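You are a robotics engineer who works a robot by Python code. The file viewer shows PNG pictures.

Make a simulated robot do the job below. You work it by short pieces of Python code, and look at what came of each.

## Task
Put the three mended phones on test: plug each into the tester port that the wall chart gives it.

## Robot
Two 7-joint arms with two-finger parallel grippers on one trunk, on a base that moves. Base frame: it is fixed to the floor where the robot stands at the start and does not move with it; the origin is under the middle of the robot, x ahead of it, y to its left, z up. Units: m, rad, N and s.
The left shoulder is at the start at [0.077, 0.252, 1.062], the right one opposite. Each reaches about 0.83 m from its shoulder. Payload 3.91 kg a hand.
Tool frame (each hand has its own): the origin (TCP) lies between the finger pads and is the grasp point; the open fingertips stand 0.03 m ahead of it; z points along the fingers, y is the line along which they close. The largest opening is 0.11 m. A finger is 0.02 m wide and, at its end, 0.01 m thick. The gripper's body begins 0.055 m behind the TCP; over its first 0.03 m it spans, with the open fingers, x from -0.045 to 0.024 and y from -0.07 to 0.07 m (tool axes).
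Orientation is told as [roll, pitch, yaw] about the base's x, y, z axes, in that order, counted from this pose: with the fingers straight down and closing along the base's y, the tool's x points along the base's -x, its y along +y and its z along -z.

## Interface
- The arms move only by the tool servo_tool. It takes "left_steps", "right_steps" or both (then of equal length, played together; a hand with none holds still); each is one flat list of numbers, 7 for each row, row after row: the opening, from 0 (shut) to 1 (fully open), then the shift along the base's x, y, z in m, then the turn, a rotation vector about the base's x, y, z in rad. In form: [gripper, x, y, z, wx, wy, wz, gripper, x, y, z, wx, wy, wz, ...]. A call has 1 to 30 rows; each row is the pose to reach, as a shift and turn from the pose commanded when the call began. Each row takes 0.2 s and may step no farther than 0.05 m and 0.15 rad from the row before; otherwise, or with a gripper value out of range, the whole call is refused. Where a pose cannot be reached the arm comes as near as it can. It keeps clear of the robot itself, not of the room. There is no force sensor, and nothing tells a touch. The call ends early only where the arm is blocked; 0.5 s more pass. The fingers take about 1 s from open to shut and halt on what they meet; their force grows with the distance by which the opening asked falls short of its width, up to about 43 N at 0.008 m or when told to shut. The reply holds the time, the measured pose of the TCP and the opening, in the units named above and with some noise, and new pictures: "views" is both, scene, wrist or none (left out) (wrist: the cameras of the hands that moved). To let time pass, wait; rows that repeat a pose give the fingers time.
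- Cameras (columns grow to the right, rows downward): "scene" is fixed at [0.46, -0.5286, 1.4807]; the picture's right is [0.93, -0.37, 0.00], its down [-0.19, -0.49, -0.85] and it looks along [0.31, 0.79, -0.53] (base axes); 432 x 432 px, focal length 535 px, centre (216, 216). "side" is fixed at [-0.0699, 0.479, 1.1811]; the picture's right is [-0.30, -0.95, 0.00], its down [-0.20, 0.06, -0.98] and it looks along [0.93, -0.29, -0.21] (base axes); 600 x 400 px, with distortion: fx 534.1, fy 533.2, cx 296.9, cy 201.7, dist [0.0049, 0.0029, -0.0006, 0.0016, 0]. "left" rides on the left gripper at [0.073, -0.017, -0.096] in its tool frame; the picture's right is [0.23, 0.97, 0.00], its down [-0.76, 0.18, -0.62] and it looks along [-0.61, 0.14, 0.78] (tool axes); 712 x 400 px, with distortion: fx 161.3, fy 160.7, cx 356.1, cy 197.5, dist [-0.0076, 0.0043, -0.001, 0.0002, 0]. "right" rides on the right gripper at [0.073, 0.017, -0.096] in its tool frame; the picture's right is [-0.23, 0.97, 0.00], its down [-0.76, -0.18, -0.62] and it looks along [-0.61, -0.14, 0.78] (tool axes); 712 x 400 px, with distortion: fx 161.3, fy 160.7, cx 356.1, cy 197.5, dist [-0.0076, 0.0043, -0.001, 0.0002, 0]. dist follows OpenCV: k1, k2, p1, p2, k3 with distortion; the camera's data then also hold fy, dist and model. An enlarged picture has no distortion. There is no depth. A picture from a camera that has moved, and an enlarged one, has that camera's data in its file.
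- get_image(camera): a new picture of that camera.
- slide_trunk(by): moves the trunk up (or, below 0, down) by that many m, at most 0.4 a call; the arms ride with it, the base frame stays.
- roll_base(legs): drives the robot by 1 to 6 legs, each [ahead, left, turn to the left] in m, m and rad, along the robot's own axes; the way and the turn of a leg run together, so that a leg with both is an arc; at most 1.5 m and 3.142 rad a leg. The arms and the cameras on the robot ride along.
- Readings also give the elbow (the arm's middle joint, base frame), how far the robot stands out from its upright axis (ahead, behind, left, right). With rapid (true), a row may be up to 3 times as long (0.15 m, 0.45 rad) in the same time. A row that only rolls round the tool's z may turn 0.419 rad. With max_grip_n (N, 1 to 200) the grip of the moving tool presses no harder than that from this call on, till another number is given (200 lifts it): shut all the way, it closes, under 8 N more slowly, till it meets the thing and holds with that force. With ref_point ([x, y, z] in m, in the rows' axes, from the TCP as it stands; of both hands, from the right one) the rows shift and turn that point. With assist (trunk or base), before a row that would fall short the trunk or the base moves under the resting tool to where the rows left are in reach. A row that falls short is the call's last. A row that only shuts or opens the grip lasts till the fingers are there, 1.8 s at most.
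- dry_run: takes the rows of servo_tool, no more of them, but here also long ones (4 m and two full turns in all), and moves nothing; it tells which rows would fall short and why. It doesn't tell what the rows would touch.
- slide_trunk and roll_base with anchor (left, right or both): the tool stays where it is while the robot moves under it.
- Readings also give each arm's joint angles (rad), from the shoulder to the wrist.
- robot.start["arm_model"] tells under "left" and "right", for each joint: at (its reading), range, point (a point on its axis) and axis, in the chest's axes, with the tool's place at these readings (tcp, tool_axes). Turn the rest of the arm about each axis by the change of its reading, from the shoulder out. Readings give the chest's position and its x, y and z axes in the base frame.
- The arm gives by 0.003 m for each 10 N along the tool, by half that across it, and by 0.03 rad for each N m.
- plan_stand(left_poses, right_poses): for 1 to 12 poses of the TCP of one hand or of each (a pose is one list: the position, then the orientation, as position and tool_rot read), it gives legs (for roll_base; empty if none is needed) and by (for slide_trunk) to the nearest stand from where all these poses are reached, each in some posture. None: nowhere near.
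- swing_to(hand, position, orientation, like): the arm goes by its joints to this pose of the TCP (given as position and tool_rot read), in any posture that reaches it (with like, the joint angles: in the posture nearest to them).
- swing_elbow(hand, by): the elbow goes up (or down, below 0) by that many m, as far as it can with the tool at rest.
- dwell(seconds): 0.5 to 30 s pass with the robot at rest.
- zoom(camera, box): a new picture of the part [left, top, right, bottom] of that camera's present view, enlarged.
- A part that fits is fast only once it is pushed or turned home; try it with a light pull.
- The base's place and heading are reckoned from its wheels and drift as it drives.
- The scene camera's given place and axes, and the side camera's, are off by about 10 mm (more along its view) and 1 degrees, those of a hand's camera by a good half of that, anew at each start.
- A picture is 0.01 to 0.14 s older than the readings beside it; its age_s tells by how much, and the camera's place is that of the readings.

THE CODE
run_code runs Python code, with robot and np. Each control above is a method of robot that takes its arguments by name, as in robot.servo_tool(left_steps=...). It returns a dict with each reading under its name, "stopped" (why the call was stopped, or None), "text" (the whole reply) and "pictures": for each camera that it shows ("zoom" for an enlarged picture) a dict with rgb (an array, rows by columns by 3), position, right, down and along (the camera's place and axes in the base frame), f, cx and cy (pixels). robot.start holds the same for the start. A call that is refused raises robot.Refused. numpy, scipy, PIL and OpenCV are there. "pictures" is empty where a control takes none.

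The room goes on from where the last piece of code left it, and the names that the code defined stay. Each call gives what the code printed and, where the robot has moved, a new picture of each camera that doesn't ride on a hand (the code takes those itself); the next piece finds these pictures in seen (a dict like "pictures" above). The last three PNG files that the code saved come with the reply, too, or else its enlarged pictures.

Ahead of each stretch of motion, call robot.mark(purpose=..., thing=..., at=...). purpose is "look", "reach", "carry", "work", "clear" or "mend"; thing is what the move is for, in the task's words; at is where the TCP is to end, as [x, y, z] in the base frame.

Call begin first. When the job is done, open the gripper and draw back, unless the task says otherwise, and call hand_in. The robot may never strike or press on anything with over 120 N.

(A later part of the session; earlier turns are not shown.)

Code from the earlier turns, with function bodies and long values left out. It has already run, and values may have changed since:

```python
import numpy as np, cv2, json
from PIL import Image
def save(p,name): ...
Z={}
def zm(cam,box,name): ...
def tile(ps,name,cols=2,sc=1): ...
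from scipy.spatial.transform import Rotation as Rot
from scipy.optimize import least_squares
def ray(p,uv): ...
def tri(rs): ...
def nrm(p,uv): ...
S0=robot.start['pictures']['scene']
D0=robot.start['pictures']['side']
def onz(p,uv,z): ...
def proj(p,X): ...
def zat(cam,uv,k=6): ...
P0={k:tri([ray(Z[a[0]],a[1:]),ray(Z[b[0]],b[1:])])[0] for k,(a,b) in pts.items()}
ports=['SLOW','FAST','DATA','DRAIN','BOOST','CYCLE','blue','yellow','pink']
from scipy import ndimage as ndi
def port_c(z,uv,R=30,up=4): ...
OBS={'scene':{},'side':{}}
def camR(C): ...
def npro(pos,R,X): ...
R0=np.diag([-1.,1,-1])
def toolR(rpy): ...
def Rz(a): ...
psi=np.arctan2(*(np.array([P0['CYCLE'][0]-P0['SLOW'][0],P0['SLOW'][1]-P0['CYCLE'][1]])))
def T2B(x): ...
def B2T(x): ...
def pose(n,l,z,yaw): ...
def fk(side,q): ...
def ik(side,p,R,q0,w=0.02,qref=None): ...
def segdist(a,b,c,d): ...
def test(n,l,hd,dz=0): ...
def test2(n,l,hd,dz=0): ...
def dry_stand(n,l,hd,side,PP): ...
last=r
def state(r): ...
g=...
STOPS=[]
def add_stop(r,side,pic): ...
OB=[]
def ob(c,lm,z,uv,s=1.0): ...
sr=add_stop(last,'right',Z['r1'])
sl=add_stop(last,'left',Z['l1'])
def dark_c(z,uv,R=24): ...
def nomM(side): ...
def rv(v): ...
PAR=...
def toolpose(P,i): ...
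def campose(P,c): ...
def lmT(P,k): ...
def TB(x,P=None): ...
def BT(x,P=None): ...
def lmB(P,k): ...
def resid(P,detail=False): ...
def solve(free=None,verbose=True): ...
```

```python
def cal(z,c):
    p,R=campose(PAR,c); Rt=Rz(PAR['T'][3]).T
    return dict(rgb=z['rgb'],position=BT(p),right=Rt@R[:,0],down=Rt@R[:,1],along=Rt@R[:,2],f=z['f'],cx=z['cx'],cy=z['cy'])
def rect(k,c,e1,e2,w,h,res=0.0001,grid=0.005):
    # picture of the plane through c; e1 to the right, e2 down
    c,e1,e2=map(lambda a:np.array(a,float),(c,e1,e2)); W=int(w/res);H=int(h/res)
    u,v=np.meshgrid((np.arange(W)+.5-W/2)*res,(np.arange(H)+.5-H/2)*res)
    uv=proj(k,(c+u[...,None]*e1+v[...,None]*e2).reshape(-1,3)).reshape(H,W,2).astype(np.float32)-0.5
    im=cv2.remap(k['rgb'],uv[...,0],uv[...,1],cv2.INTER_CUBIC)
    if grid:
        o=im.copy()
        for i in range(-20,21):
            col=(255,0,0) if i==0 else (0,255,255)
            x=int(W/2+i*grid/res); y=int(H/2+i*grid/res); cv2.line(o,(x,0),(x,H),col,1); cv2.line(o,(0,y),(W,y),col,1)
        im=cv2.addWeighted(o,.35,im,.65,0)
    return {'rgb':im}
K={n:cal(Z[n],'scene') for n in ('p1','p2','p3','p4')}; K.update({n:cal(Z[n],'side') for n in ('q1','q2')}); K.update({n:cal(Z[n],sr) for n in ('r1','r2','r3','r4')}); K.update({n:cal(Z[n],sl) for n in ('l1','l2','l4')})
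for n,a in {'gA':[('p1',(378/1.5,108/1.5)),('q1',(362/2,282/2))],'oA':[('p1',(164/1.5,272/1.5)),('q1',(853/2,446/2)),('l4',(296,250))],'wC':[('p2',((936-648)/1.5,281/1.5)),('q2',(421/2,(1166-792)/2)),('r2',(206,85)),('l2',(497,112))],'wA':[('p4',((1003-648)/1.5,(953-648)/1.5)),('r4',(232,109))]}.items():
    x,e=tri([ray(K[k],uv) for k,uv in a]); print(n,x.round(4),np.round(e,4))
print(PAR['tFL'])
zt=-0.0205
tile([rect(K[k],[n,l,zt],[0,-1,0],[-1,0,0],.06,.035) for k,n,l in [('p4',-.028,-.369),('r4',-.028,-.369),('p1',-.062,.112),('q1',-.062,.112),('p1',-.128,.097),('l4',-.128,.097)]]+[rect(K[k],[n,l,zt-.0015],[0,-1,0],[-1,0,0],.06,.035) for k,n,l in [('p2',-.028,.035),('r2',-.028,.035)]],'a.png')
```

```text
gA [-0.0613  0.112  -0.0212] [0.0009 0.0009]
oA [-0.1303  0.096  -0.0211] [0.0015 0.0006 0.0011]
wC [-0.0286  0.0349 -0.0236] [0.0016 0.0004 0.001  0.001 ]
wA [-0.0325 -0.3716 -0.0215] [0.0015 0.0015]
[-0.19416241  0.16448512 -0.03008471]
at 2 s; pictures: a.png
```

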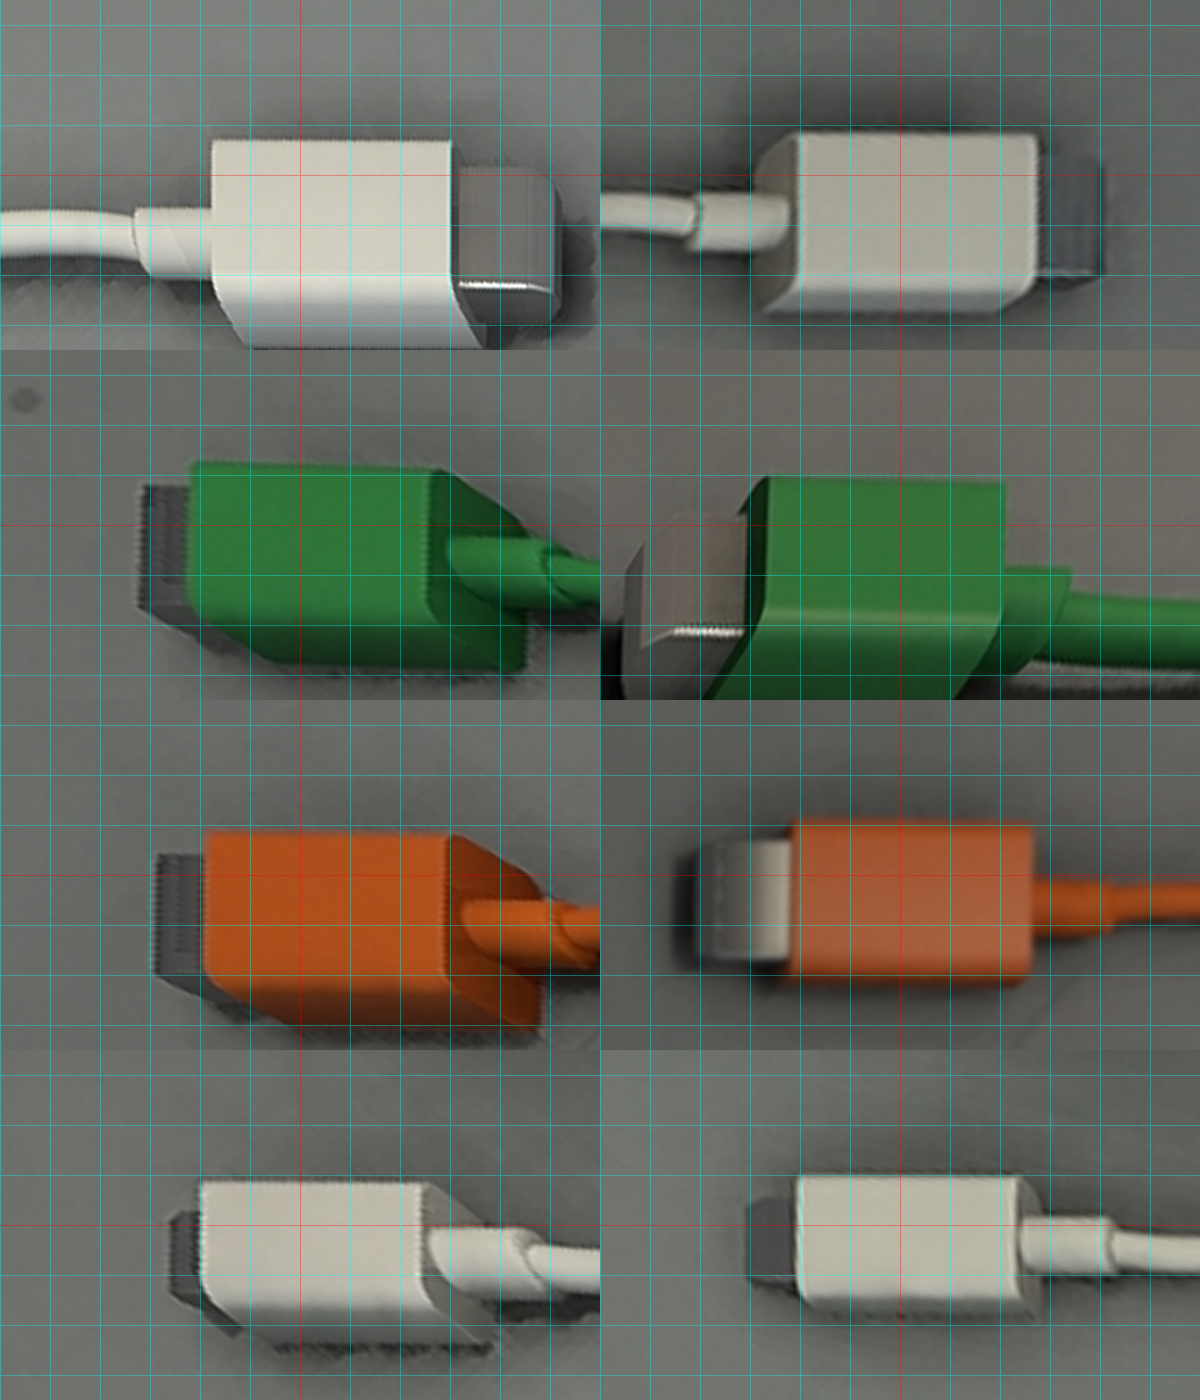

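```python
from scipy.interpolate import PchipInterpolator
CMD={}
for s,i in (('right',sr),('left',sl)):
    p,R=toolpose(PAR,i); CMD[s]=dict(p=p.copy(),R=R.copy(),g=1.0)
def RT(yaw,pitch=0,roll=0): return Rz(PAR['T'][3]+np.radians(yaw))@rv([0,np.radians(pitch),0])@rv([np.radians(roll),0,0])@R0
def path(side,wps,v=0.04,w=0.135,n=None):
    # wps: (TCP in tester axes, tool rotation, opening in m)
    c=CMD[side]; X=[np.r_[c['g'],np.zeros(6)]]
    for p,R,g in wps: X.append(np.r_[min(1,g/0.11),TB(p)-c['p'],Rot.from_matrix(R@c['R'].T).as_rotvec()])
    X=np.array(X); d=np.diff(X,axis=0)
    T=np.r_[0,np.cumsum(np.maximum.reduce([np.linalg.norm(d[:,1:4],axis=1)/v,np.linalg.norm(d[:,4:],axis=1)/w,np.full(len(d),0.3)]))]
    f=PchipInterpolator(T,X) if len(X)>2 else (lambda t:X[0]+np.outer(t/T[-1],d[0]))
    t=np.linspace(0,T[-1],400); Y=f(t); dd=np.diff(Y,axis=0)
    S=np.r_[0,np.cumsum(np.maximum(np.maximum(np.linalg.norm(dd[:,1:4],axis=1)/v,np.linalg.norm(dd[:,4:],axis=1)/w),1e-6))]
    N=n or int(np.ceil(S[-1]+1.2)); 
    sp=np.ones(N)
    if N>=3: sp[0]=.55; sp[-1]=.45
    u=np.cumsum(sp)/sp.sum()*S[-1]
    return f(np.interp(u,S,t))
def play(rows,**kw):
    global last
    args={s+'_steps':[float(a) for a in np.asarray(x).ravel()] for s,x in rows.items()}
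    r=robot.servo_tool(**args,**kw); last=r
    for s,x in rows.items():
        e=np.asarray(x)[-1]; c=CMD[s]; c['p']=c['p']+e[1:4]; c['R']=rv(e[4:])@c['R']; c['g']=float(e[0])
        print(s,'cmd',BT(c['p']).round(4),'meas-cmd',(BT(r[s+'_position'])-BT(c['p'])).round(4),'rot',(Rz(PAR['T'][3]).T@Rot.from_matrix(toolR(r[s+'_tool_rot'])@c['R'].T).as_rotvec()).round(4),'open',r[s+'_opening'],'q',r[s+'_joint angles'],'elbow',BT(r[s+'_elbow']).round(2))
    print('t',r['t'],'stopped',r['stopped'],'chest',r['chest position'])
    if r['stopped']: print(r['text'])
    return r
def dry(side,rows): return robot.dry_run(**{side+'_steps':[float(a) for a in np.asarray(rows).ravel()]})['text']
tgt=[-0.0325,-0.3681,0.028]
rows=path('right',[([-0.05,-0.345,0.12],RT(-72),0.045),(tgt,RT(-90),0.036)])
print(len(rows),dry('right',rows))
robot.mark(purpose='reach',thing="white lead's tester plug",at=TB(tgt).round(4).tolist())
r=play({'right':rows},views='wrist')
save(r['pictures']['right'],'a.png')
```

```text
14 every row is in reach
right cmd [-0.0325 -0.3681  0.028 ] meas-cmd [-0.0008  0.0009 -0.0021] rot [ 0.001  -0.002   0.0003] open 0.0362 q [2.395, 0.869, -1.801, 1.813, -1.419, 1.499, -0.635] elbow [-0.24 -0.59  0.23]
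t 5.6 stopped None chest [0.3006, -0.0123, 1.0708]
at 6 s; pictures: scene, side, a.png
```

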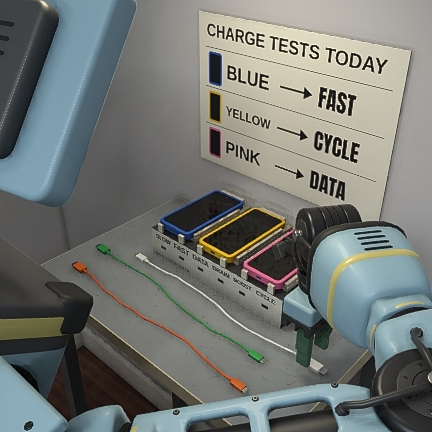

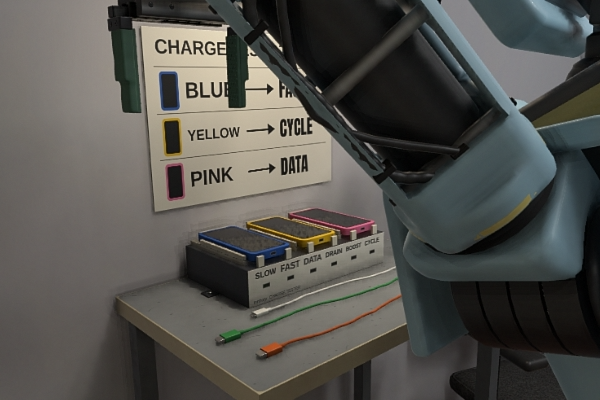

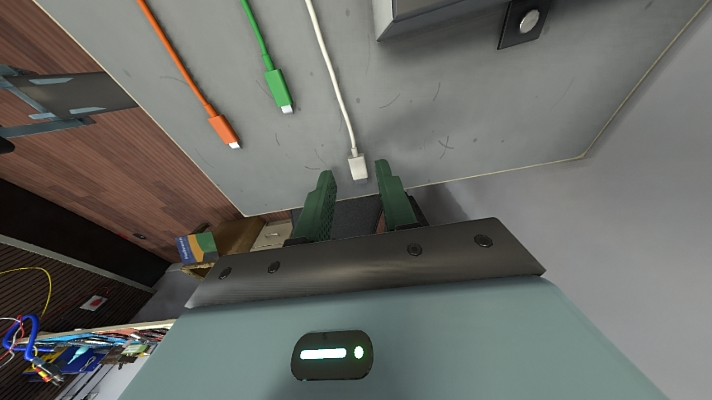

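```python
PAR['zt']=np.array([-0.030])
_lmT=lmT
def lmT(P,k):
    if k.startswith('sp'): return np.r_[P[k],P['zt'][0]]
    return _lmT(P,k)
def specks(k,res=0.00025):
    zt=PAR['zt'][0]; w,h=.58,.37; c=np.array([-0.005,-0.125,zt])
    W=int(w/res);H=int(h/res)
    u,v=np.meshgrid((np.arange(W)+.5-W/2)*res,(np.arange(H)+.5-H/2)*res)
    X=(c+u[...,None]*np.array([0,-1,0])+v[...,None]*np.array([-1,0,0]))
    uv=proj(k,X.reshape(-1,3)).reshape(H,W,2).astype(np.float32)-.5
    ok=(uv[...,0]>2)&(uv[...,1]>2)&(uv[...,0]<k['rgb'].shape[1]-3)&(uv[...,1]<k['rgb'].shape[0]-3)&((X-k['position'])@k['along']>0)
    im=cv2.remap(k['rgb'],uv[...,0],uv[...,1],cv2.INTER_LINEAR).astype(np.float32); g=im.mean(2)
    a=cv2.GaussianBlur(g,(0,0),2.5); b=cv2.GaussianBlur(g,(0,0),9); d=(b-a)/np.maximum(b,1)
    pk=(d==ndi.maximum_filter(d,15))&(d>0.04)&ndi.minimum_filter(ok,37)&(b>55)
    out=[]
    for y,x in zip(*np.nonzero(pk)):
        if min(x,y)<18 or x>W-19 or y>H-19: continue
        p=cv2.GaussianBlur(g[y-16:y+17,x-16:x+17],(0,0),1); yy,xx=np.mgrid[-16:17,-16:17]; ring=np.hypot(xx,yy)>12
        A=np.c_[xx[ring],yy[ring],np.ones(ring.sum())]; co=np.linalg.lstsq(A,p[ring],rcond=None)[0]
        bg=co[0]*xx+co[1]*yy+co[2]; e=(bg-p)/co[2]
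        if e[ring].std()>0.018 or np.ptp(im[y,x])>14 or e[16,16]>0.4: continue
        m=np.clip(e-0.4*e[14:19,14:19].mean(),0,None)*~ring
        cx,cy=(m*xx).sum()/m.sum(),(m*yy).sum()/m.sum()
        ev=np.linalg.eigvalsh(np.cov(np.stack([xx.ravel(),yy.ravel()]),aweights=m.ravel()+1e-12))
        if ev[1]/ev[0]>3: continue
        out.append(X[y,x]+np.array([-cy,-cx,0])*res)
    return out
SPK=[]  # (camera, normalised uv, sigma, table xy)
def add_specks(z,c):
    k=cal(z,c); n=0
    for X in specks(k):
        if any(s[0]==c and np.linalg.norm(s[3]-X[:2])<0.001 for s in SPK): continue
        SPK.append((c,nrm(k,proj(k,X)[0]),max(0.00012/np.linalg.norm(X-k['position']),0.5/z['f']),X[:2])); n+=1
    return n
s1=add_stop(r,'right',r['pictures']['right'])
for n,b in {'h1':[298,125,417,192],'h2':[180,0,418,134],'h3':[360,0,598,134],'h4':[180,90,418,224],'h5':[360,90,598,224]}.items(): zm('right',b,n); print(n,add_specks(Z[n],s1))
for n in ('r1','r2','r3','r4'): print(n,add_specks(Z[n],sr))
for n in ('l1','l2','l4'): print(n,add_specks(Z[n],sl))
for n in ('s1','s2','p1','p2','p3','p4'): print(n,add_specks(Z[n],'scene'))
for n in ('d1','d2','q1','q2'): print(n,add_specks(Z[n],'side'))
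zm('scene',[278,315,350,387],'sf')
tile([Z['h1'],Z['sf']],'a.png',sc=1.4)
import collections
im=np.full((740,1160,3),255,np.uint8); cols={'scene':(255,0,0),'side':(0,160,0),sr:(0,0,255),sl:(200,0,200),s1:(0,0,0)}
for c,uv,s,X in SPK: cv2.circle(im,(int((0.165-X[1])*2000),int((0.18-X[0])*2000)),3,cols[c],1)
Image.fromarray(im).save('b.png')
```

```text
h1 1
h2 3
h3 0
h4 3
h5 5
r1 4
r2 9
r3 5
r4 5
l1 3
l2 9
l4 9
s1 17
s2 7
p1 0
p2 1
p3 0
p4 1
d1 6
d2 9
q1 0
q2 0
at 6 s; pictures: a.png, b.png
```

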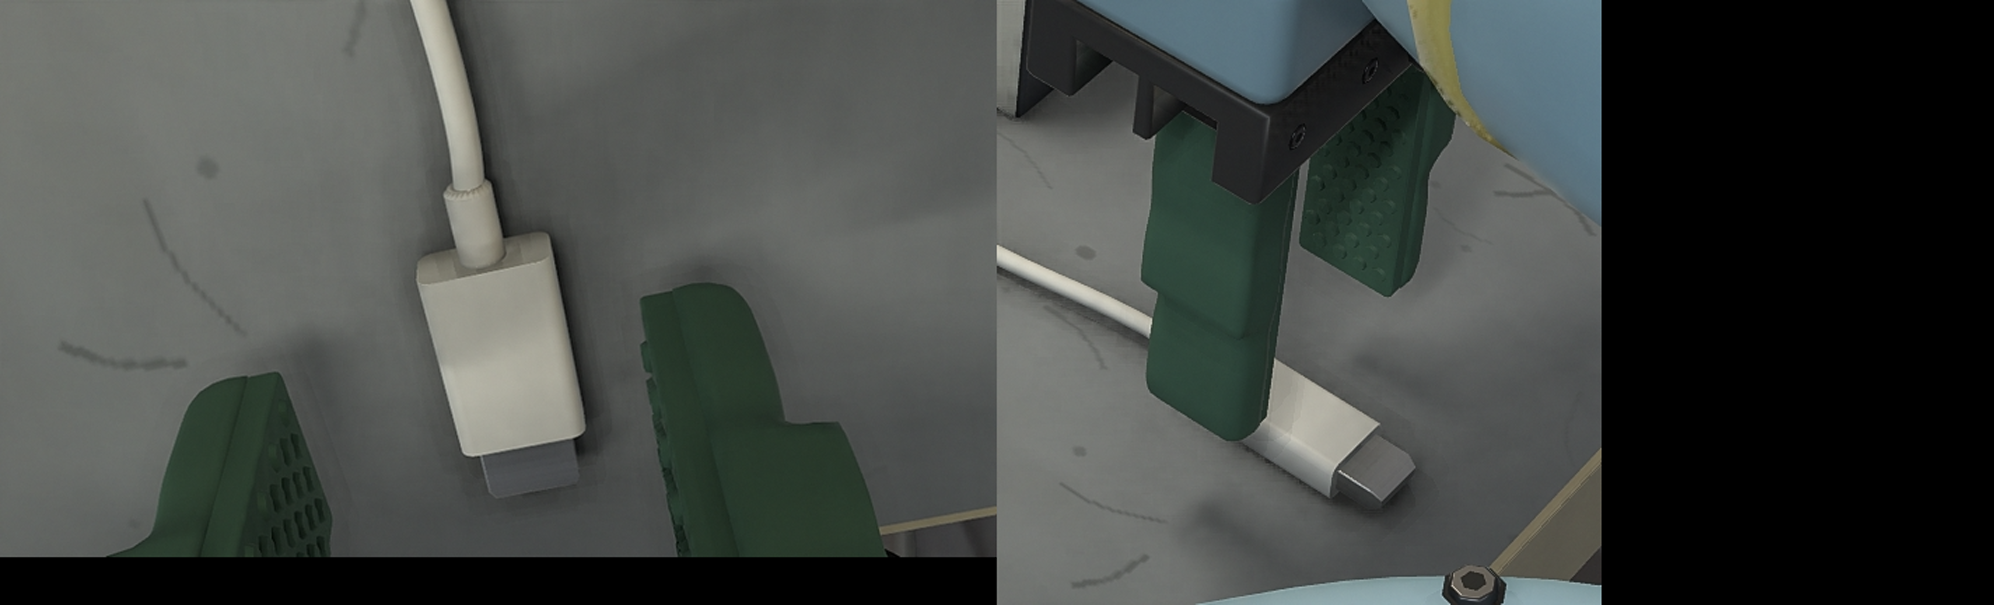

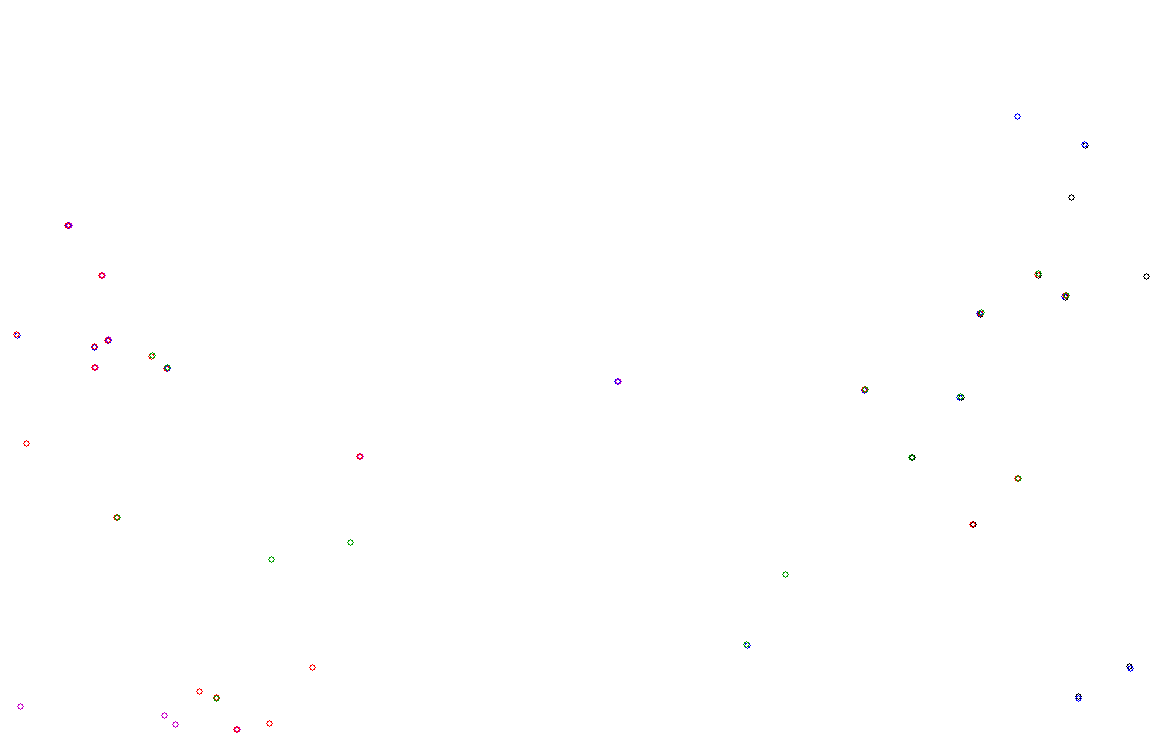

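```python
DONE=set()
def merge_specks():
    for j,(c,uv,s,X) in enumerate(SPK):
        if j in DONE: continue
        near=[k for k in PAR if isinstance(k,str) and k.startswith('sp') and np.linalg.norm(PAR[k]-X)<0.0022]
        if not near:
            if not any(t[0]!=c and np.linalg.norm(t[3]-X)<0.0022 for t in SPK): continue
            k='sp%d'%j; PAR[k]=X.copy(); near=[k]
        OB.append((c,near[0],uv,s)); DONE.add(j)
merge_specks()
f=1.4
ob(s1,('F',s1,1,1),Z['h1'],(640/f,298/f),1.5); ob(s1,('F',s1,1,-1),Z['h1'],(279/f,372/f),1.5); ob(s1,('F',s1,-1,-1),Z['h1'],(333/f,522/f),2)
ob('scene',('F',s1,1,1),Z['sf'],(303/f,246/f),2); ob('scene',('F',s1,-1,1),Z['sf'],(392/f,297/f),2)
def show():
    for k in ('T','pitch','left','right','fing','ph','box','zt'): print(k,PAR[k].round(4))
import time;t=time.time(); solve(verbose=False); show(); print(time.time()-t)
def tool_T(i):
    p,R=toolpose(PAR,i); return BT(p),Rz(PAR['T'][3]).T@R
print(tool_T(s1), PAR[s1].round(4), 'cmd',BT(CMD['right']['p']))
# plug model, origin at the body's centre, x to the tip
DIM={'A':dict(L=.024,W=.016,H=.0085,r=.0016,ml=.0095,mw=.012,mh=.0045,tp=.0025,tw=.009,th=.0015),'C':dict(L=.022,W=.0125,H=.0065,r=.0016,ml=.007,mw=.0083,mh=.0026,tp=.0025,tw=.0055,th=.001)}
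def plug_lines(kind):
    d=DIM[kind]; L,W,H,r_=d['L']/2,d['W']/2,d['H']/2,d['r']; ring=[]
    for (sy,sz,a0) in ((1,1,0),(-1,1,90),(-1,-1,180),(1,-1,270)):
        for a in np.radians(a0+np.array([0,30,60,90])): ring.append((sy*(W-r_)+r_*np.cos(a),sz*(H-r_)+r_*np.sin(a)))
    ring=np.array(ring+[ring[0]]); out=[np.c_[np.full(len(ring),x),ring] for x in (-L,L)]
    sq=np.array([[1,1],[-1,1],[-1,-1],[1,-1],[1,1]])/2
    st=[(L,d['mw'],d['mh']),(L+d['ml']-d['tp'],d['mw'],d['mh']),(L+d['ml'],d['tw'],d['th'])]
    rs=[np.c_[np.full(5,x),sq*[w,h]] for x,w,h in st]
    out+=[rs[0],rs[2]]+[np.array([q[j] for q in rs]) for j in range(4)]
    return out
def overlay(k,lines,ctr,R=110,up=3,gain=1.3,hull=None):
    u,v=np.round(proj(k,ctr)[0]).astype(int); im=cv2.copyMakeBorder(k['rgb'],600,600,600,600,cv2.BORDER_CONSTANT)
    u=int(np.clip(u,-400,1100)); v=int(np.clip(v,-400,800))
    c=cv2.resize(im[v-R+600:v+R+600,u-R+600:u+R+600],None,fx=up,fy=up,interpolation=cv2.INTER_CUBIC); c=np.clip(c*float(gain),0,255).astype(np.uint8); o=c.copy()
    for L,col in lines:
        q=((proj(k,L)-[u-R,v-R])*up-.5)*16; cv2.polylines(o,[q.astype(np.int32)],False,col,1,cv2.LINE_AA,4)
    return {'rgb':cv2.addWeighted(o,.8,c,.2,0),'u0':u-R,'v0':v-R,'up':up}
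def plugR(yaw,pitch=0,roll=0): return Rot.from_euler('ZYX',[yaw,pitch,roll],degrees=True).as_matrix()
def pl(kind,p,R,col=(255,0,0)): return [(np.array(p)+L@R.T,col) for L in plug_lines(kind)]
p=[-0.0325,-0.3716,PAR['zt'][0]+.00425]
tile([overlay(cal(Z[n],c),pl('A',p,plugR(-90)),p) for n,c in (('h1',s1),('p4','scene'))],'a.png')
```

```text
rms 0.52 bad [(2, 'BR', array([ 1.4, -3.2]))]
T [0.7012 0.2986 0.8801 0.4303]
pitch [0.0501]
left [-0.0002 -0.0024  0.0051 -0.0071 -0.0029  0.0001]
right [-0.0004 -0.0004  0.0017 -0.0037 -0.0078 -0.0092]
fing [0.0097 0.0296 0.0009]
ph [ 0.006   0.0468 -0.02   -0.1251 -0.2302]
box [ 0.0339  0.0312 -0.0287]
zt [-0.03]
10.141221046447754
(array([-0.03308453, -0.36730115,  0.02694367]), array([[-0.00097788,  0.99999803,  0.00172851],
       [ 0.99999945,  0.00097724,  0.00037179],
       [ 0.0003701 ,  0.00172887, -0.99999844]])) [ 0.0001 -0.0001  0.0003 -0.0007 -0.      0.0005] cmd [-0.03239014 -0.36801814  0.02875905]
at 6 s; pictures: a.png
```

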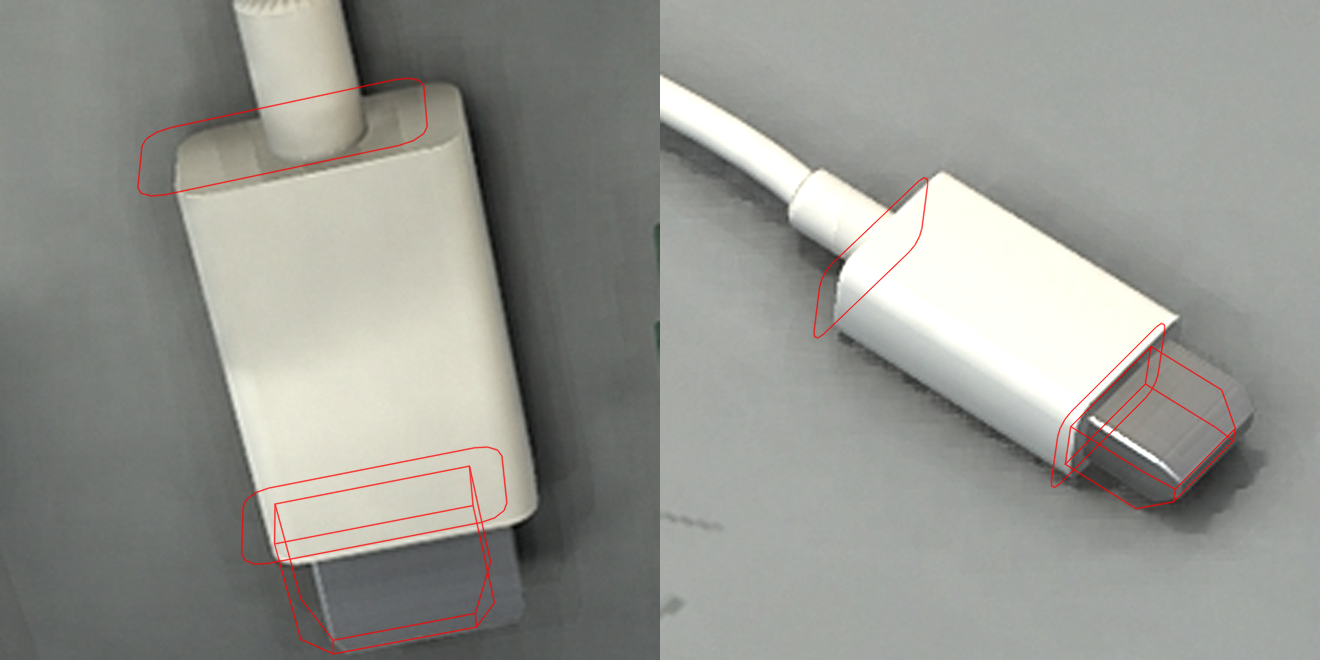

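```python
from scipy.spatial import ConvexHull
def raybox(o,X,c,R,h):
    a=(o-c)@R; b=(X-c)@R; d=b-a; d[np.abs(d)<1e-9]=1e-9
    t1=(-h-a)/d; t2=(h-a)/d; lo=np.minimum(t1,t2).max(1); hi=np.maximum(t1,t2).min(1)
    return (lo<hi)&(lo<0.999)&(hi>0)
def finger_boxes(i):
    p,R=tool_T(i); g=STOPS[i]['op']/2+PAR['fing'][2]; out=[]
    for s in (1,-1):
        out.append((p+R@[0,s*(g+.0055),0.012],R,np.array([.0105,.0062,.0185]))); out.append((p+R@[0,s*(g+.008),-0.03],R,np.array([.0108,.009,.030])))
    out.append((p+R@[-.01,0,-.08],R,np.array([.036,.072,.026])))
    return out
def verts(kind):
    L=plug_lines(kind); return np.vstack([L[0][:-1],L[1][:-1]]),np.vstack(L[4:])
def edge_pts(k,kind,p,R,occ,srch):
    d=DIM[kind]; out=[]
    bx=[(p,R,np.array([d['L'],d['W'],d['H']])/2+.0001),(p+R@[d['L']/2+d['ml']/2,0,0],R,np.array([d['ml'],d['mw'],d['mh']])/2+.0002)]
    rel=(p+R@[-d['L']/2-.008,0,0],R,np.array([.008,.0036,.0036]))
    im=k.setdefault('blur',cv2.GaussianBlur(k['rgb'].astype(np.float32),(0,0),0.8))
    for part,V in enumerate(verts(kind)):
        uv=proj(k,p+V@R.T); h=ConvexHull(uv).vertices
        for a,b in zip(h,np.roll(h,-1)):
            e=uv[b]-uv[a]; ln=np.linalg.norm(e); nn=np.array([e[1],-e[0]])/ln
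            m=int(ln/3)
            if m==0: continue
            for t in (np.arange(m)+.5)/m:
                X=p+R@(V[a]*(1-t)+V[b]*t); q=proj(k,X)[0]
                if not(srch+2<q[0]<im.shape[1]-srch-3 and srch+2<q[1]<im.shape[0]-srch-3): continue
                if any(raybox(k['position'],X[None],*B)[0] for B in occ+[bx[1-part]]): continue
                if raybox(k['position'],(X+(X-k['position'])*.3)[None],*rel)[0]: continue
                s=np.arange(-srch-1,srch+1.01,.5); Q=(q+s[:,None]*nn-.5).astype(np.float32)
                pr=cv2.remap(im,Q[None,:,0],Q[None,:,1],cv2.INTER_LINEAR)[0]
                gm=np.linalg.norm(pr[2:]-pr[:-2],axis=1); s=s[1:-1]; j=np.argmax(gm*np.exp(-(s/(1.5*srch))**2))
                if j in (0,len(gm)-1) or gm[j]<5: continue
                den=gm[j-1]-2*gm[j]+gm[j+1]; off=s[j]+(.25*(gm[j-1]-gm[j+1])/den if den<0 else 0)
                out.append((part,a,b,t,q+np.clip(off,-srch,srch)*nn,nn,min(1,gm[j]/20)))
    return out
def fit_plug(kind,views,x0,free=(0,1,2,3,4,5),dims=(),sr=(8,5,3,2,2),prior=(.003,.003,.003,5,5,3),quiet=False):
    # x: n,l,z,yaw,pitch,roll ; views: (picture, occluding boxes)
    x=np.array(x0,float); x0=x.copy(); free=list(free); sc=np.array([.001,.001,.001,1,1,1])
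    for s in sr:
        E=[edge_pts(k,kind,x[:3],plugR(*x[3:]),occ,s) for k,occ in views]
        A=[[np.array(c) for c in zip(*e)] for e in E]; d0=np.array([DIM[kind][n] for n in dims])
        def f(y):
            z=x.copy(); z[free]+=y[:len(free)]*sc[free]
            for j,n in enumerate(dims): DIM[kind][n]=d0[j]+y[len(free)+j]*.001
            Vb,Vm=verts(kind); V=np.vstack([Vb,Vm]); R=plugR(*z[3:]); o=[]
            for (k,_),a in zip(views,A):
                if not a: continue
                part,ia,ib,t,q,nn,w=a; X=V[ia+part*len(Vb)]*(1-t[:,None])+V[ib+part*len(Vb)]*t[:,None]
                o.append(((proj(k,z[:3]+X@R.T)-q)*nn).sum(1)*w)
            return np.r_[np.concatenate(o),(z-x0)/prior,y[len(free):]*.7]
        so=least_squares(f,np.zeros(len(free)+len(dims)),loss='cauchy',f_scale=max(.6,s/4)); f(so.x); x[free]+=so.x[:len(free)]*sc[free]
    if not quiet: print(kind,'pos',x[:3].round(4),'ypr',x[3:].round(1),'pts',[len(e) for e in E],'med',np.median(np.abs(so.fun)).round(2),{n:round(DIM[kind][n],4) for n in dims})
    return x
def show_plug(kind,views,x,name='a.png',extra=[],R=110,up=3,cols=2):
    tile([overlay(k,pl(kind,x[:3],plugR(*x[3:]))+extra,x[:3]+plugR(*x[3:])@[.004,0,0],R=R,up=up) for k,_ in views],name,cols=cols)
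V=[(cal(Z['h1'],s1),[]),(cal(Z['p4'],'scene'),[]),(cal(Z['r4'],sr),[])]
x=fit_plug('A',V,[-0.0306,-0.3724,-.0257,-90,0,0],free=(0,1,2,3),dims=('L','W','H','ml','mw','mh','tw'),sr=(5,3,2,2))
wA=x
V2=[(cal(Z['p1'],'scene'),[]),(cal(Z['q1'],'side'),[]),(cal(Z['l4'],sl),[])]
oA=fit_plug('A',V2,[-.1303,.0958,-.0257,90,0,0],free=(0,1,2,3),dims=('L','W','H','ml','mw','mh','tw','th','tp'),sr=(6,4,3,2,2))
tile([overlay(k,pl('A',x[:3],plugR(*x[3:])),x[:3]) for k,_ in V[:2]]+[overlay(k,pl('A',oA[:3],plugR(*oA[3:])),oA[:3]) for k,_ in V2[1:]],'a.png')
```

```text
A pos [-0.0307 -0.3722 -0.0257] ypr [-90.3   0.    0. ] pts [151, 115, 56] med 0.1 {'L': np.float64(0.0241), 'W': np.float64(0.0159), 'H': np.float64(0.0079), 'ml': np.float64(0.0091), 'mw': np.float64(0.0116), 'mh': np.float64(0.0086), 'tw': np.float64(0.0092)}
A pos [-0.1303  0.0959 -0.0264] ypr [88.9  0.   0. ] pts [75, 119, 79] med 0.25 {'L': np.float64(0.0243), 'W': np.float64(0.0157), 'H': np.float64(0.0096), 'ml': np.float64(0.0086), 'mw': np.float64(0.0092), 'mh': np.float64(0.0102), 'tw': np.float64(0.0115), 'th': np.float64(0.0011), 'tp': np.float64(0.0049)}
at 6 s; pictures: a.png
```

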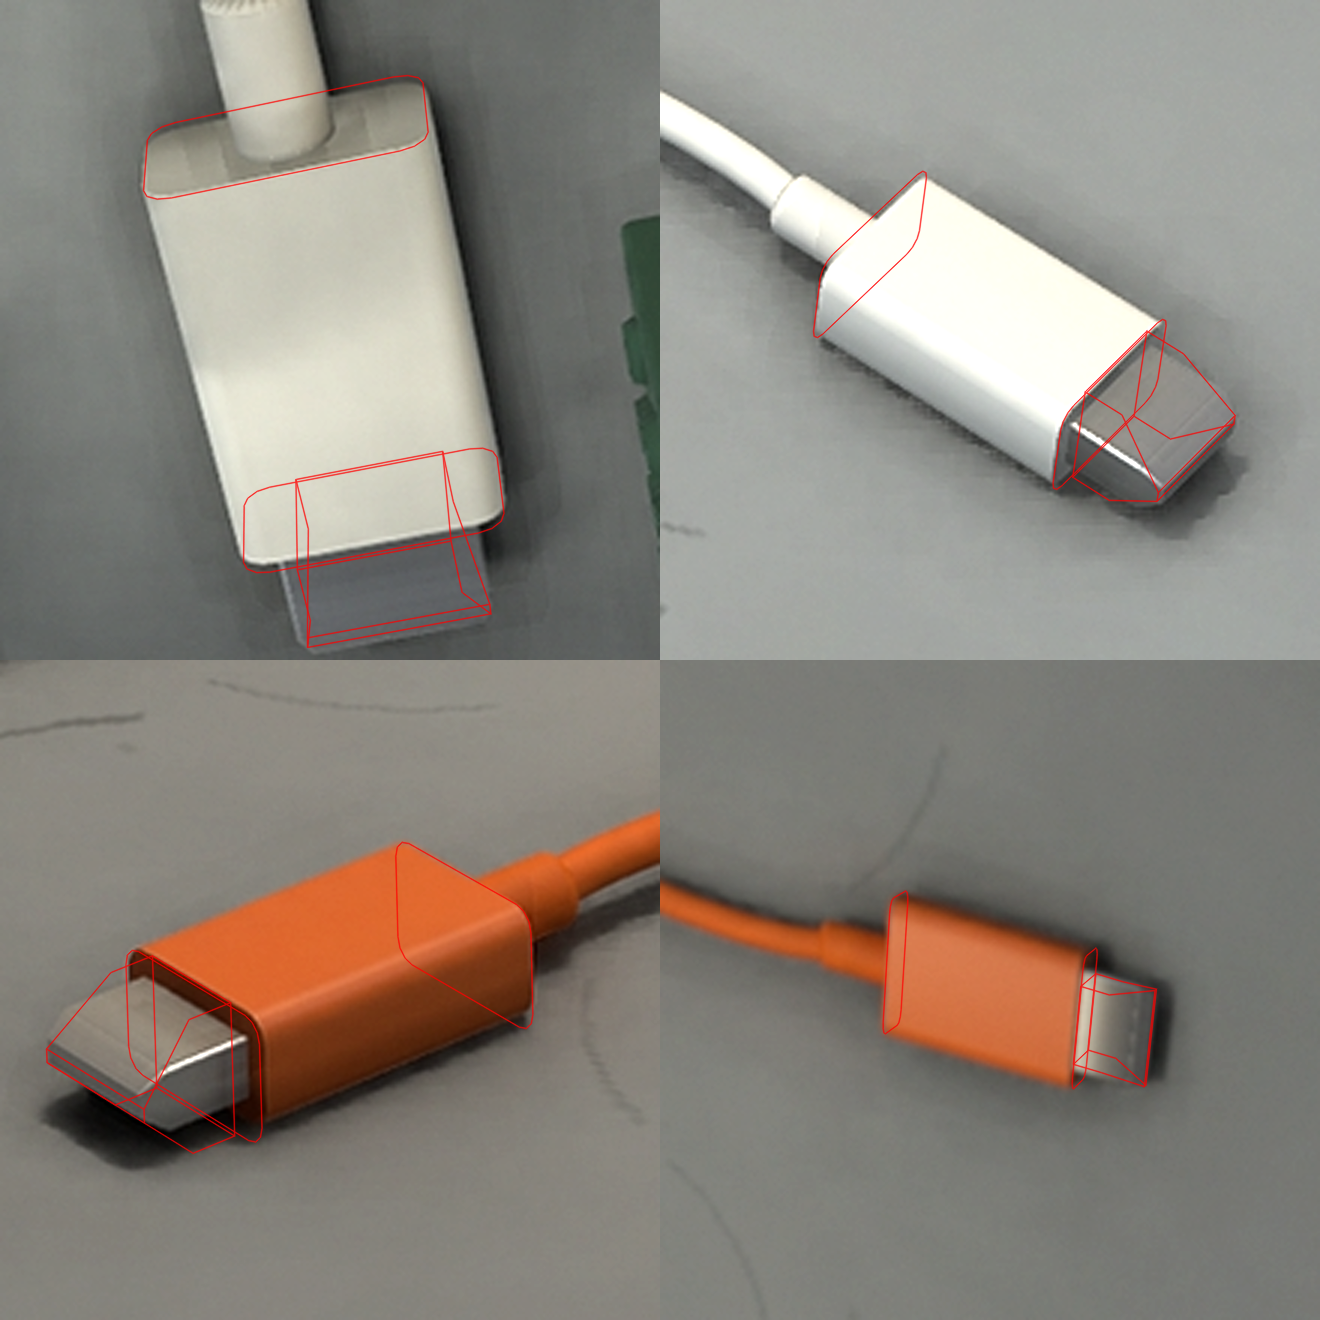

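```python
DIM['A'].update(L=.024,W=.016,H=.008,r=.0018,ml=.0095,mw=.012,mh=.0045,tp=.002,tw=.0095,th=.0015)
def sync(side,i):
    p,R=toolpose(PAR,i); CMD[side]['p']=p.copy(); CMD[side]['R']=R.copy()
def grip_row(g): return np.array([[g,0,0,0,0,0,0]],float)
sync('right',s1)
tgt=[-0.0307,-0.3687,0.0005]
rows=path('right',[([-0.0307,-0.3687,0.012],RT(-90.3),0.030),(tgt,RT(-90.3),0.027)],v=0.014)
cl=rows[-1].copy(); cl[0]=0
rows=np.vstack([rows,cl])
robot.mark(purpose='reach',thing="white lead's tester plug",at=TB(tgt).round(4).tolist())
r=play({'right':rows},views='wrist'); print(len(rows))
s2=add_stop(r,'right',r['pictures']['right'])
zm('right',[298,125,417,192],'h1'); zm('scene',[275,325,347,397],'sf')
tile([Z['h1'],Z['sf']],'a.png',sc=1.4)
```

```text
right cmd [-0.0307 -0.3687  0.0005] meas-cmd [ 0.0003 -0.0016 -0.0001] rot [0.001  0.003  0.0027] open 0.0147 q [2.346, 0.871, -1.815, 1.808, -1.457, 1.461, -0.635] elbow [-0.24 -0.6   0.22]
t 7.2 stopped None chest [0.3007, -0.0123, 1.0708]
5
at 7 s; pictures: scene, side, a.png
```

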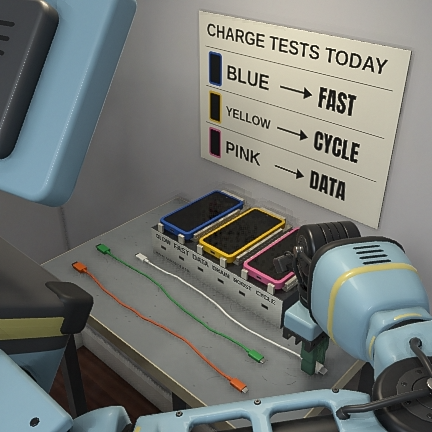

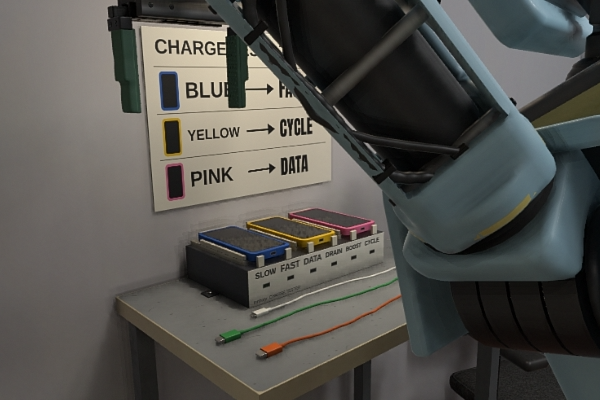

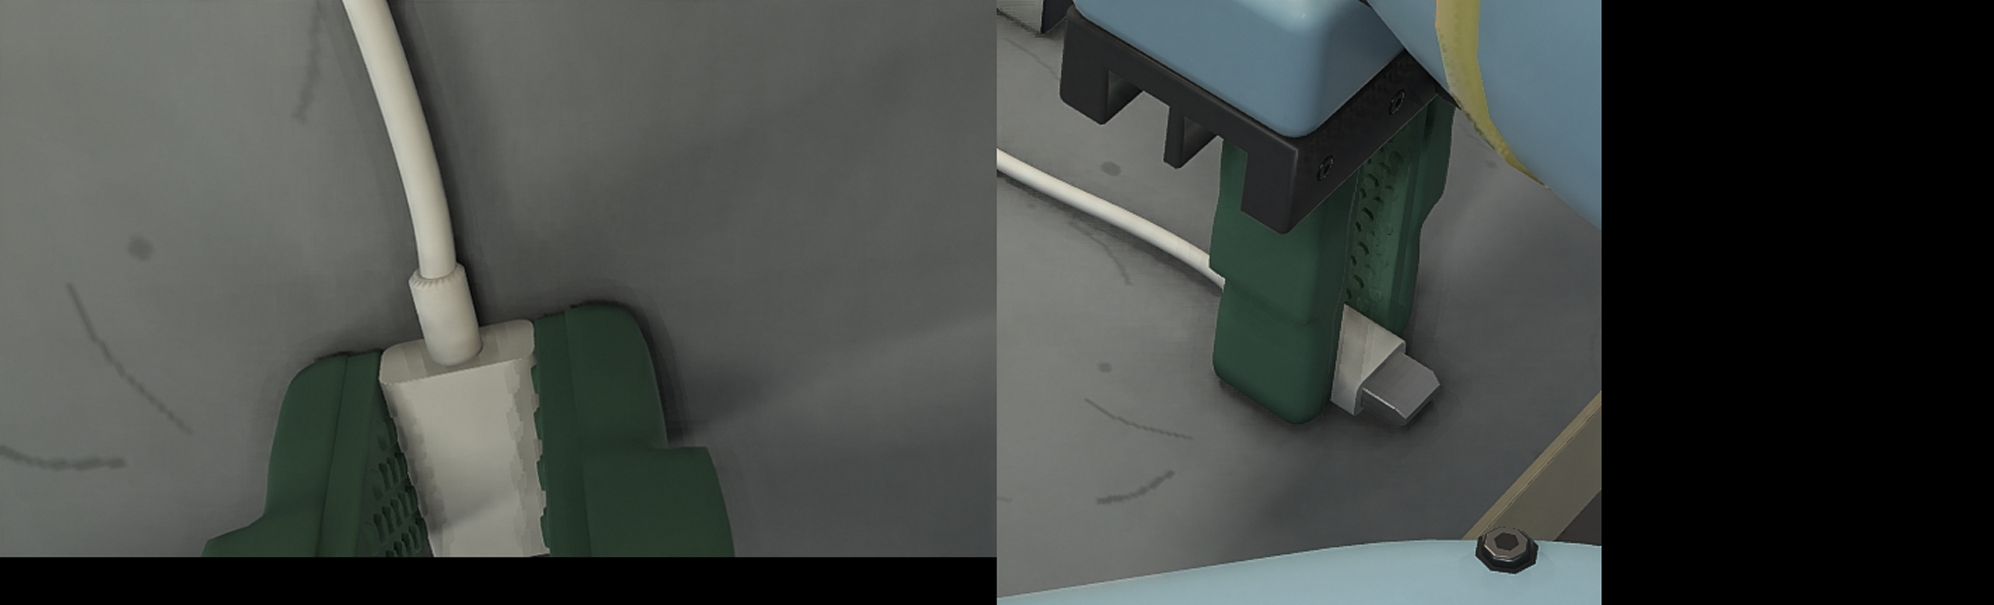

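```python
tgt=[-0.031,-0.2505,0.0265]
rows=path('right',[([-0.036,-0.366,0.025],RT(-84),0),([-0.055,-0.32,0.05],RT(-42),0),([-0.048,-0.262,0.036],RT(-8),0),(tgt,RT(0),0)],v=0.03,w=0.12)
print(len(rows),dry('right',rows))
robot.mark(purpose='carry',thing="white lead's plug to the CYCLE port",at=TB(tgt).round(4).tolist())
r=play({'right':rows},views='wrist')
s3=add_stop(r,'right',r['pictures']['right'])
def zT(cam,X,c=None,k=6):
    # enlarged picture centred on a point given in tester axes
    base=dict(S0) if cam=='scene' else dict(D0) if cam=='side' else dict(robot.start['pictures'][cam])
    return zat(cam,proj(cal(base,c if c is not None else cam),X)[0],k)
X=[-0.005,-0.2505,0]
Z['h1']=zT('right',X,s3); Z['sf']=zT('scene',X); Z['df']=zT('side',X)
tile([Z['h1'],Z['sf'],Z['df'],r['pictures']['right']],'a.png')
```

```text
15 every row is in reach
right cmd [-0.031  -0.2505  0.0265] meas-cmd [ 0.0002 -0.0017  0.001 ] rot [-0.001  -0.005  -0.0003] open 0.0147 q [2.3, 0.592, -1.689, 1.744, -1.442, 1.522, -1.981] elbow [-0.18 -0.52  0.23]
t 10.7 stopped None chest [0.2993, -0.0113, 1.0742]
at 11 s; pictures: scene, side, a.png
```

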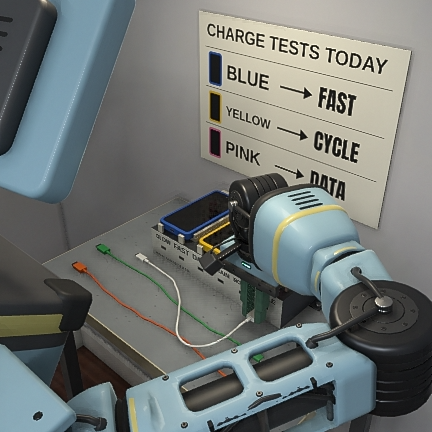

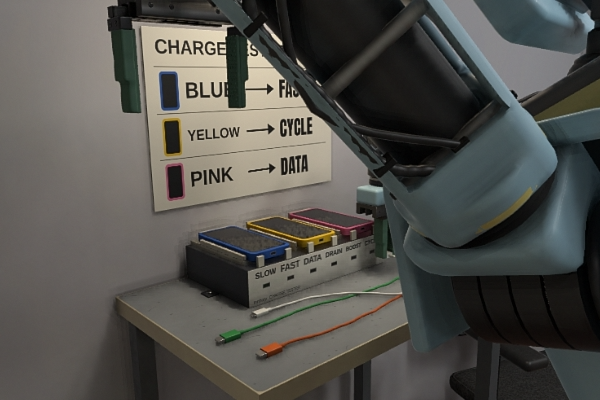

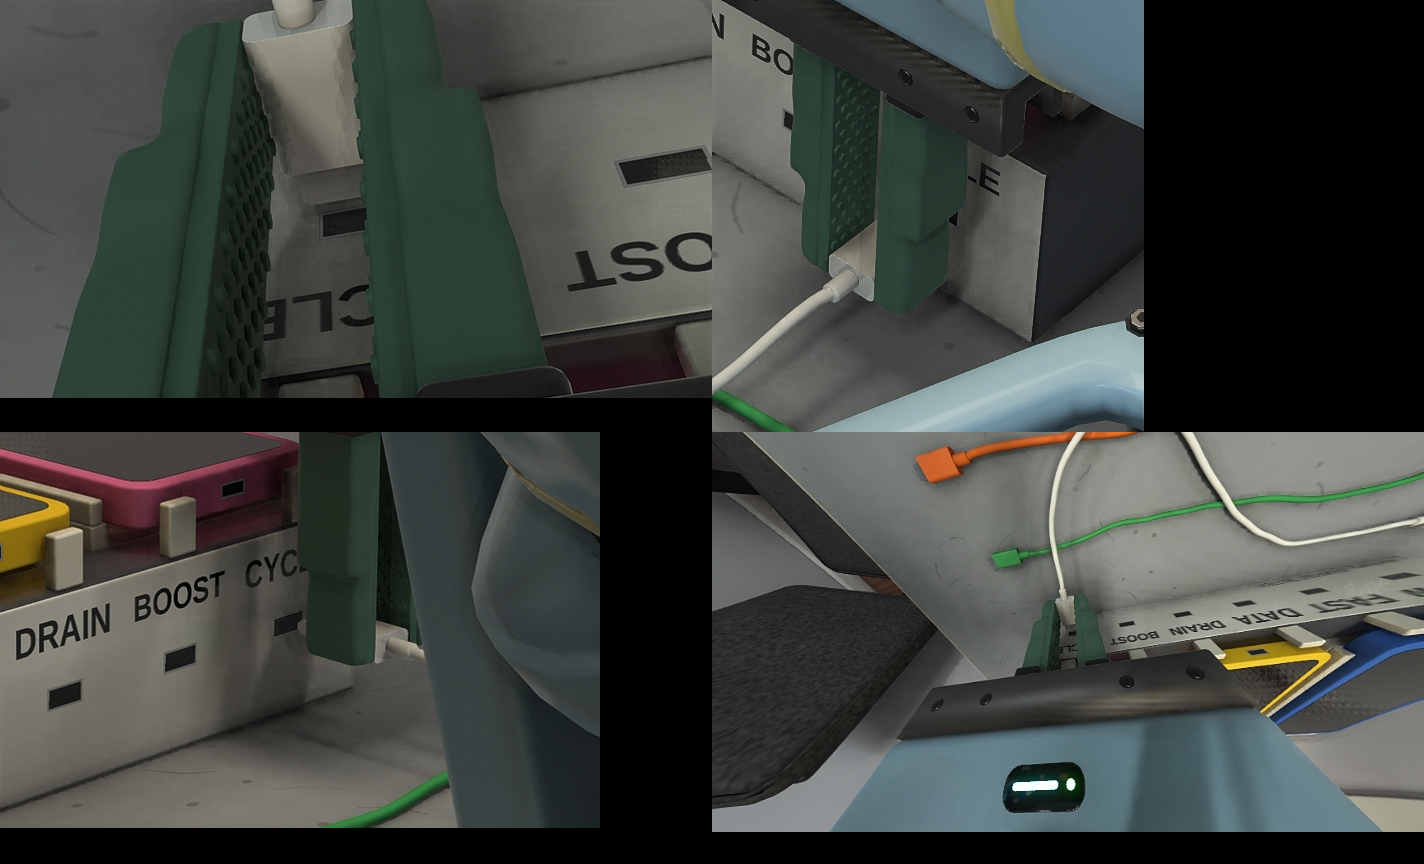

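```python
def port_obs(z,c,name):
    k=cal(z,c); X=lmT(PAR,name); w,h=(.0128,.0053) if name in ports[:6] else (.009,.0035)
    cs=X+np.array([[0,a*.011,b*.007] for a in(-1,1) for b in(-1,1)]); uv=proj(k,cs)
    if uv.min()<0 or uv[:,0].max()>k['rgb'].shape[1] or uv[:,1].max()>k['rgb'].shape[0]: return None
    g=cv2.GaussianBlur(rect(k,X,[0,-1,0],[0,0,-1],.022,.014,grid=0)['rgb'].max(2).astype(np.float32),(0,0),1)
    lo=np.median(g[60:80,90:130]); hi=min(np.percentile(g,70),100)
    if hi-lo<15: return None
    lab,n=ndi.label(g<(lo+hi)/2); i=np.bincount(lab[60:80,90:130].ravel()).argmax()
    if i==0: return None
    yy,xx=np.nonzero(ndi.binary_fill_holes(lab==i)); ww,hh=xx.std()*12**.5*1e-4,yy.std()*12**.5*1e-4
    off=np.array([0,-(xx.mean()+.5-g.shape[1]/2),-(yy.mean()+.5-g.shape[0]/2)])*1e-4
    good=abs(ww-w)<.0012 and abs(hh-h)<.0012
    print('  ',name,(off*1000).round(1),round(ww*1000,1),round(hh*1000,1),good)
    if good: OB.append((c,name,nrm(k,proj(k,X+off)[0]),max(0.5/z['f'],0.00008/np.linalg.norm(X-k['position']))))
    return good
def locate(i,pnames=(),boxes=None,full=False):
    side=STOPS[i]['side']
    for nme in pnames: port_obs(zT(side,lmT(PAR,nme),i,k=4),i,nme)
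    ns=0
    for b in boxes or ([120,0,358,134],[356,0,594,134],[120,100,358,234],[356,100,594,234]):
        ns+=add_specks(robot.zoom(camera=side,box=b)['pictures']['zoom'],i)
    merge_specks(); PAR.setdefault(i,np.zeros(6))
    solve(free=None if full else [k for k in PAR if isinstance(k,int) and k>=i-1]+[side,'T'],verbose=False)
    p,R=tool_T(i); print('specks',ns,'matched',sum(1 for o in OB if o[0]==i and str(o[1]).startswith('sp')),'tool',p.round(4),'ypr',Rot.from_matrix(R@R0.T).as_euler('ZYX',degrees=True).round(2),'cmd',BT(CMD[side]['p']).round(4))
locate(s3,['BOOST','DRAIN','DATA','FAST','yellow'],full=True); show()
def port_lines(name,col=(0,255,0)):
    w,h=(.0128,.0053) if name in ports[:6] else (.009,.0035)
    return [(lmT(PAR,name)+np.array([[0,a*w/2,b*h/2] for a,b in ((1,1),(1,-1),(-1,-1),(-1,1),(1,1))]),col)]
def finger_lines(i,col=(255,255,0)):
    p,R=tool_T(i); f=PAR['fing']; g=STOPS[i]['op']/2+f[2]
    return [(p+np.array([[f[0],s*g,0.01],[f[0],s*g,f[1]],[-f[0],s*g,f[1]],[-f[0],s*g,0.01]])@R.T,col) for s in (1,-1)]
p,R=tool_T(s3); x0=np.r_[p+R@[-.0035,0,.0265],0,0,0]
Z['h1']=zT('right',x0[:3]+[.004,0,0],s3)
fb=finger_boxes(s3)
V=[(cal(Z['h1'],s3),fb),(cal(Z['sf'],'scene'),fb),(cal(Z['df'],'side'),fb)]
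x=fit_plug('A',V,x0,sr=(5,3,2,2))
show_plug('A',V,x,extra=port_lines('CYCLE')+finger_lines(s3),R=130,up=3)
```

```text
BOOST [ 0.  -0.2 -1.1] 13.3 5.7 True
   DRAIN [ 0.  -0.1 -1.2] 13.3 5.7 True
   DATA [ 0.   0.2 -1.4] 13.4 5.8 True
   FAST [ 0.   0.5 -1.5] 13.5 5.9 True
   yellow [ 0.   0.1 -1.2] 9.6 3.6 True
rms 0.51 bad [(2, 'BR', array([ 1.4, -3.2]))]
specks 11 matched 7 tool [-0.0309 -0.252   0.0284] ypr [-0.13 -0.27 -0.01] cmd [-0.031  -0.2505  0.0267]
T [0.7011 0.2985 0.8798 0.4304]
pitch [0.0501]
left [-0.0002 -0.0024  0.0051 -0.0071 -0.003   0.    ]
right [-0.0005 -0.0004  0.0016 -0.0038 -0.0073 -0.0087]
fing [0.0097 0.0296 0.0009]
ph [ 0.006   0.0468 -0.02   -0.1252 -0.2303]
box [ 0.0339  0.0312 -0.0287]
zt [-0.03]
A pos [-0.0283 -0.252   0.0018] ypr [-0.1  0.4 -0.1] pts [65, 21, 15] med 0.32 {}
at 11 s; pictures: a.png
```

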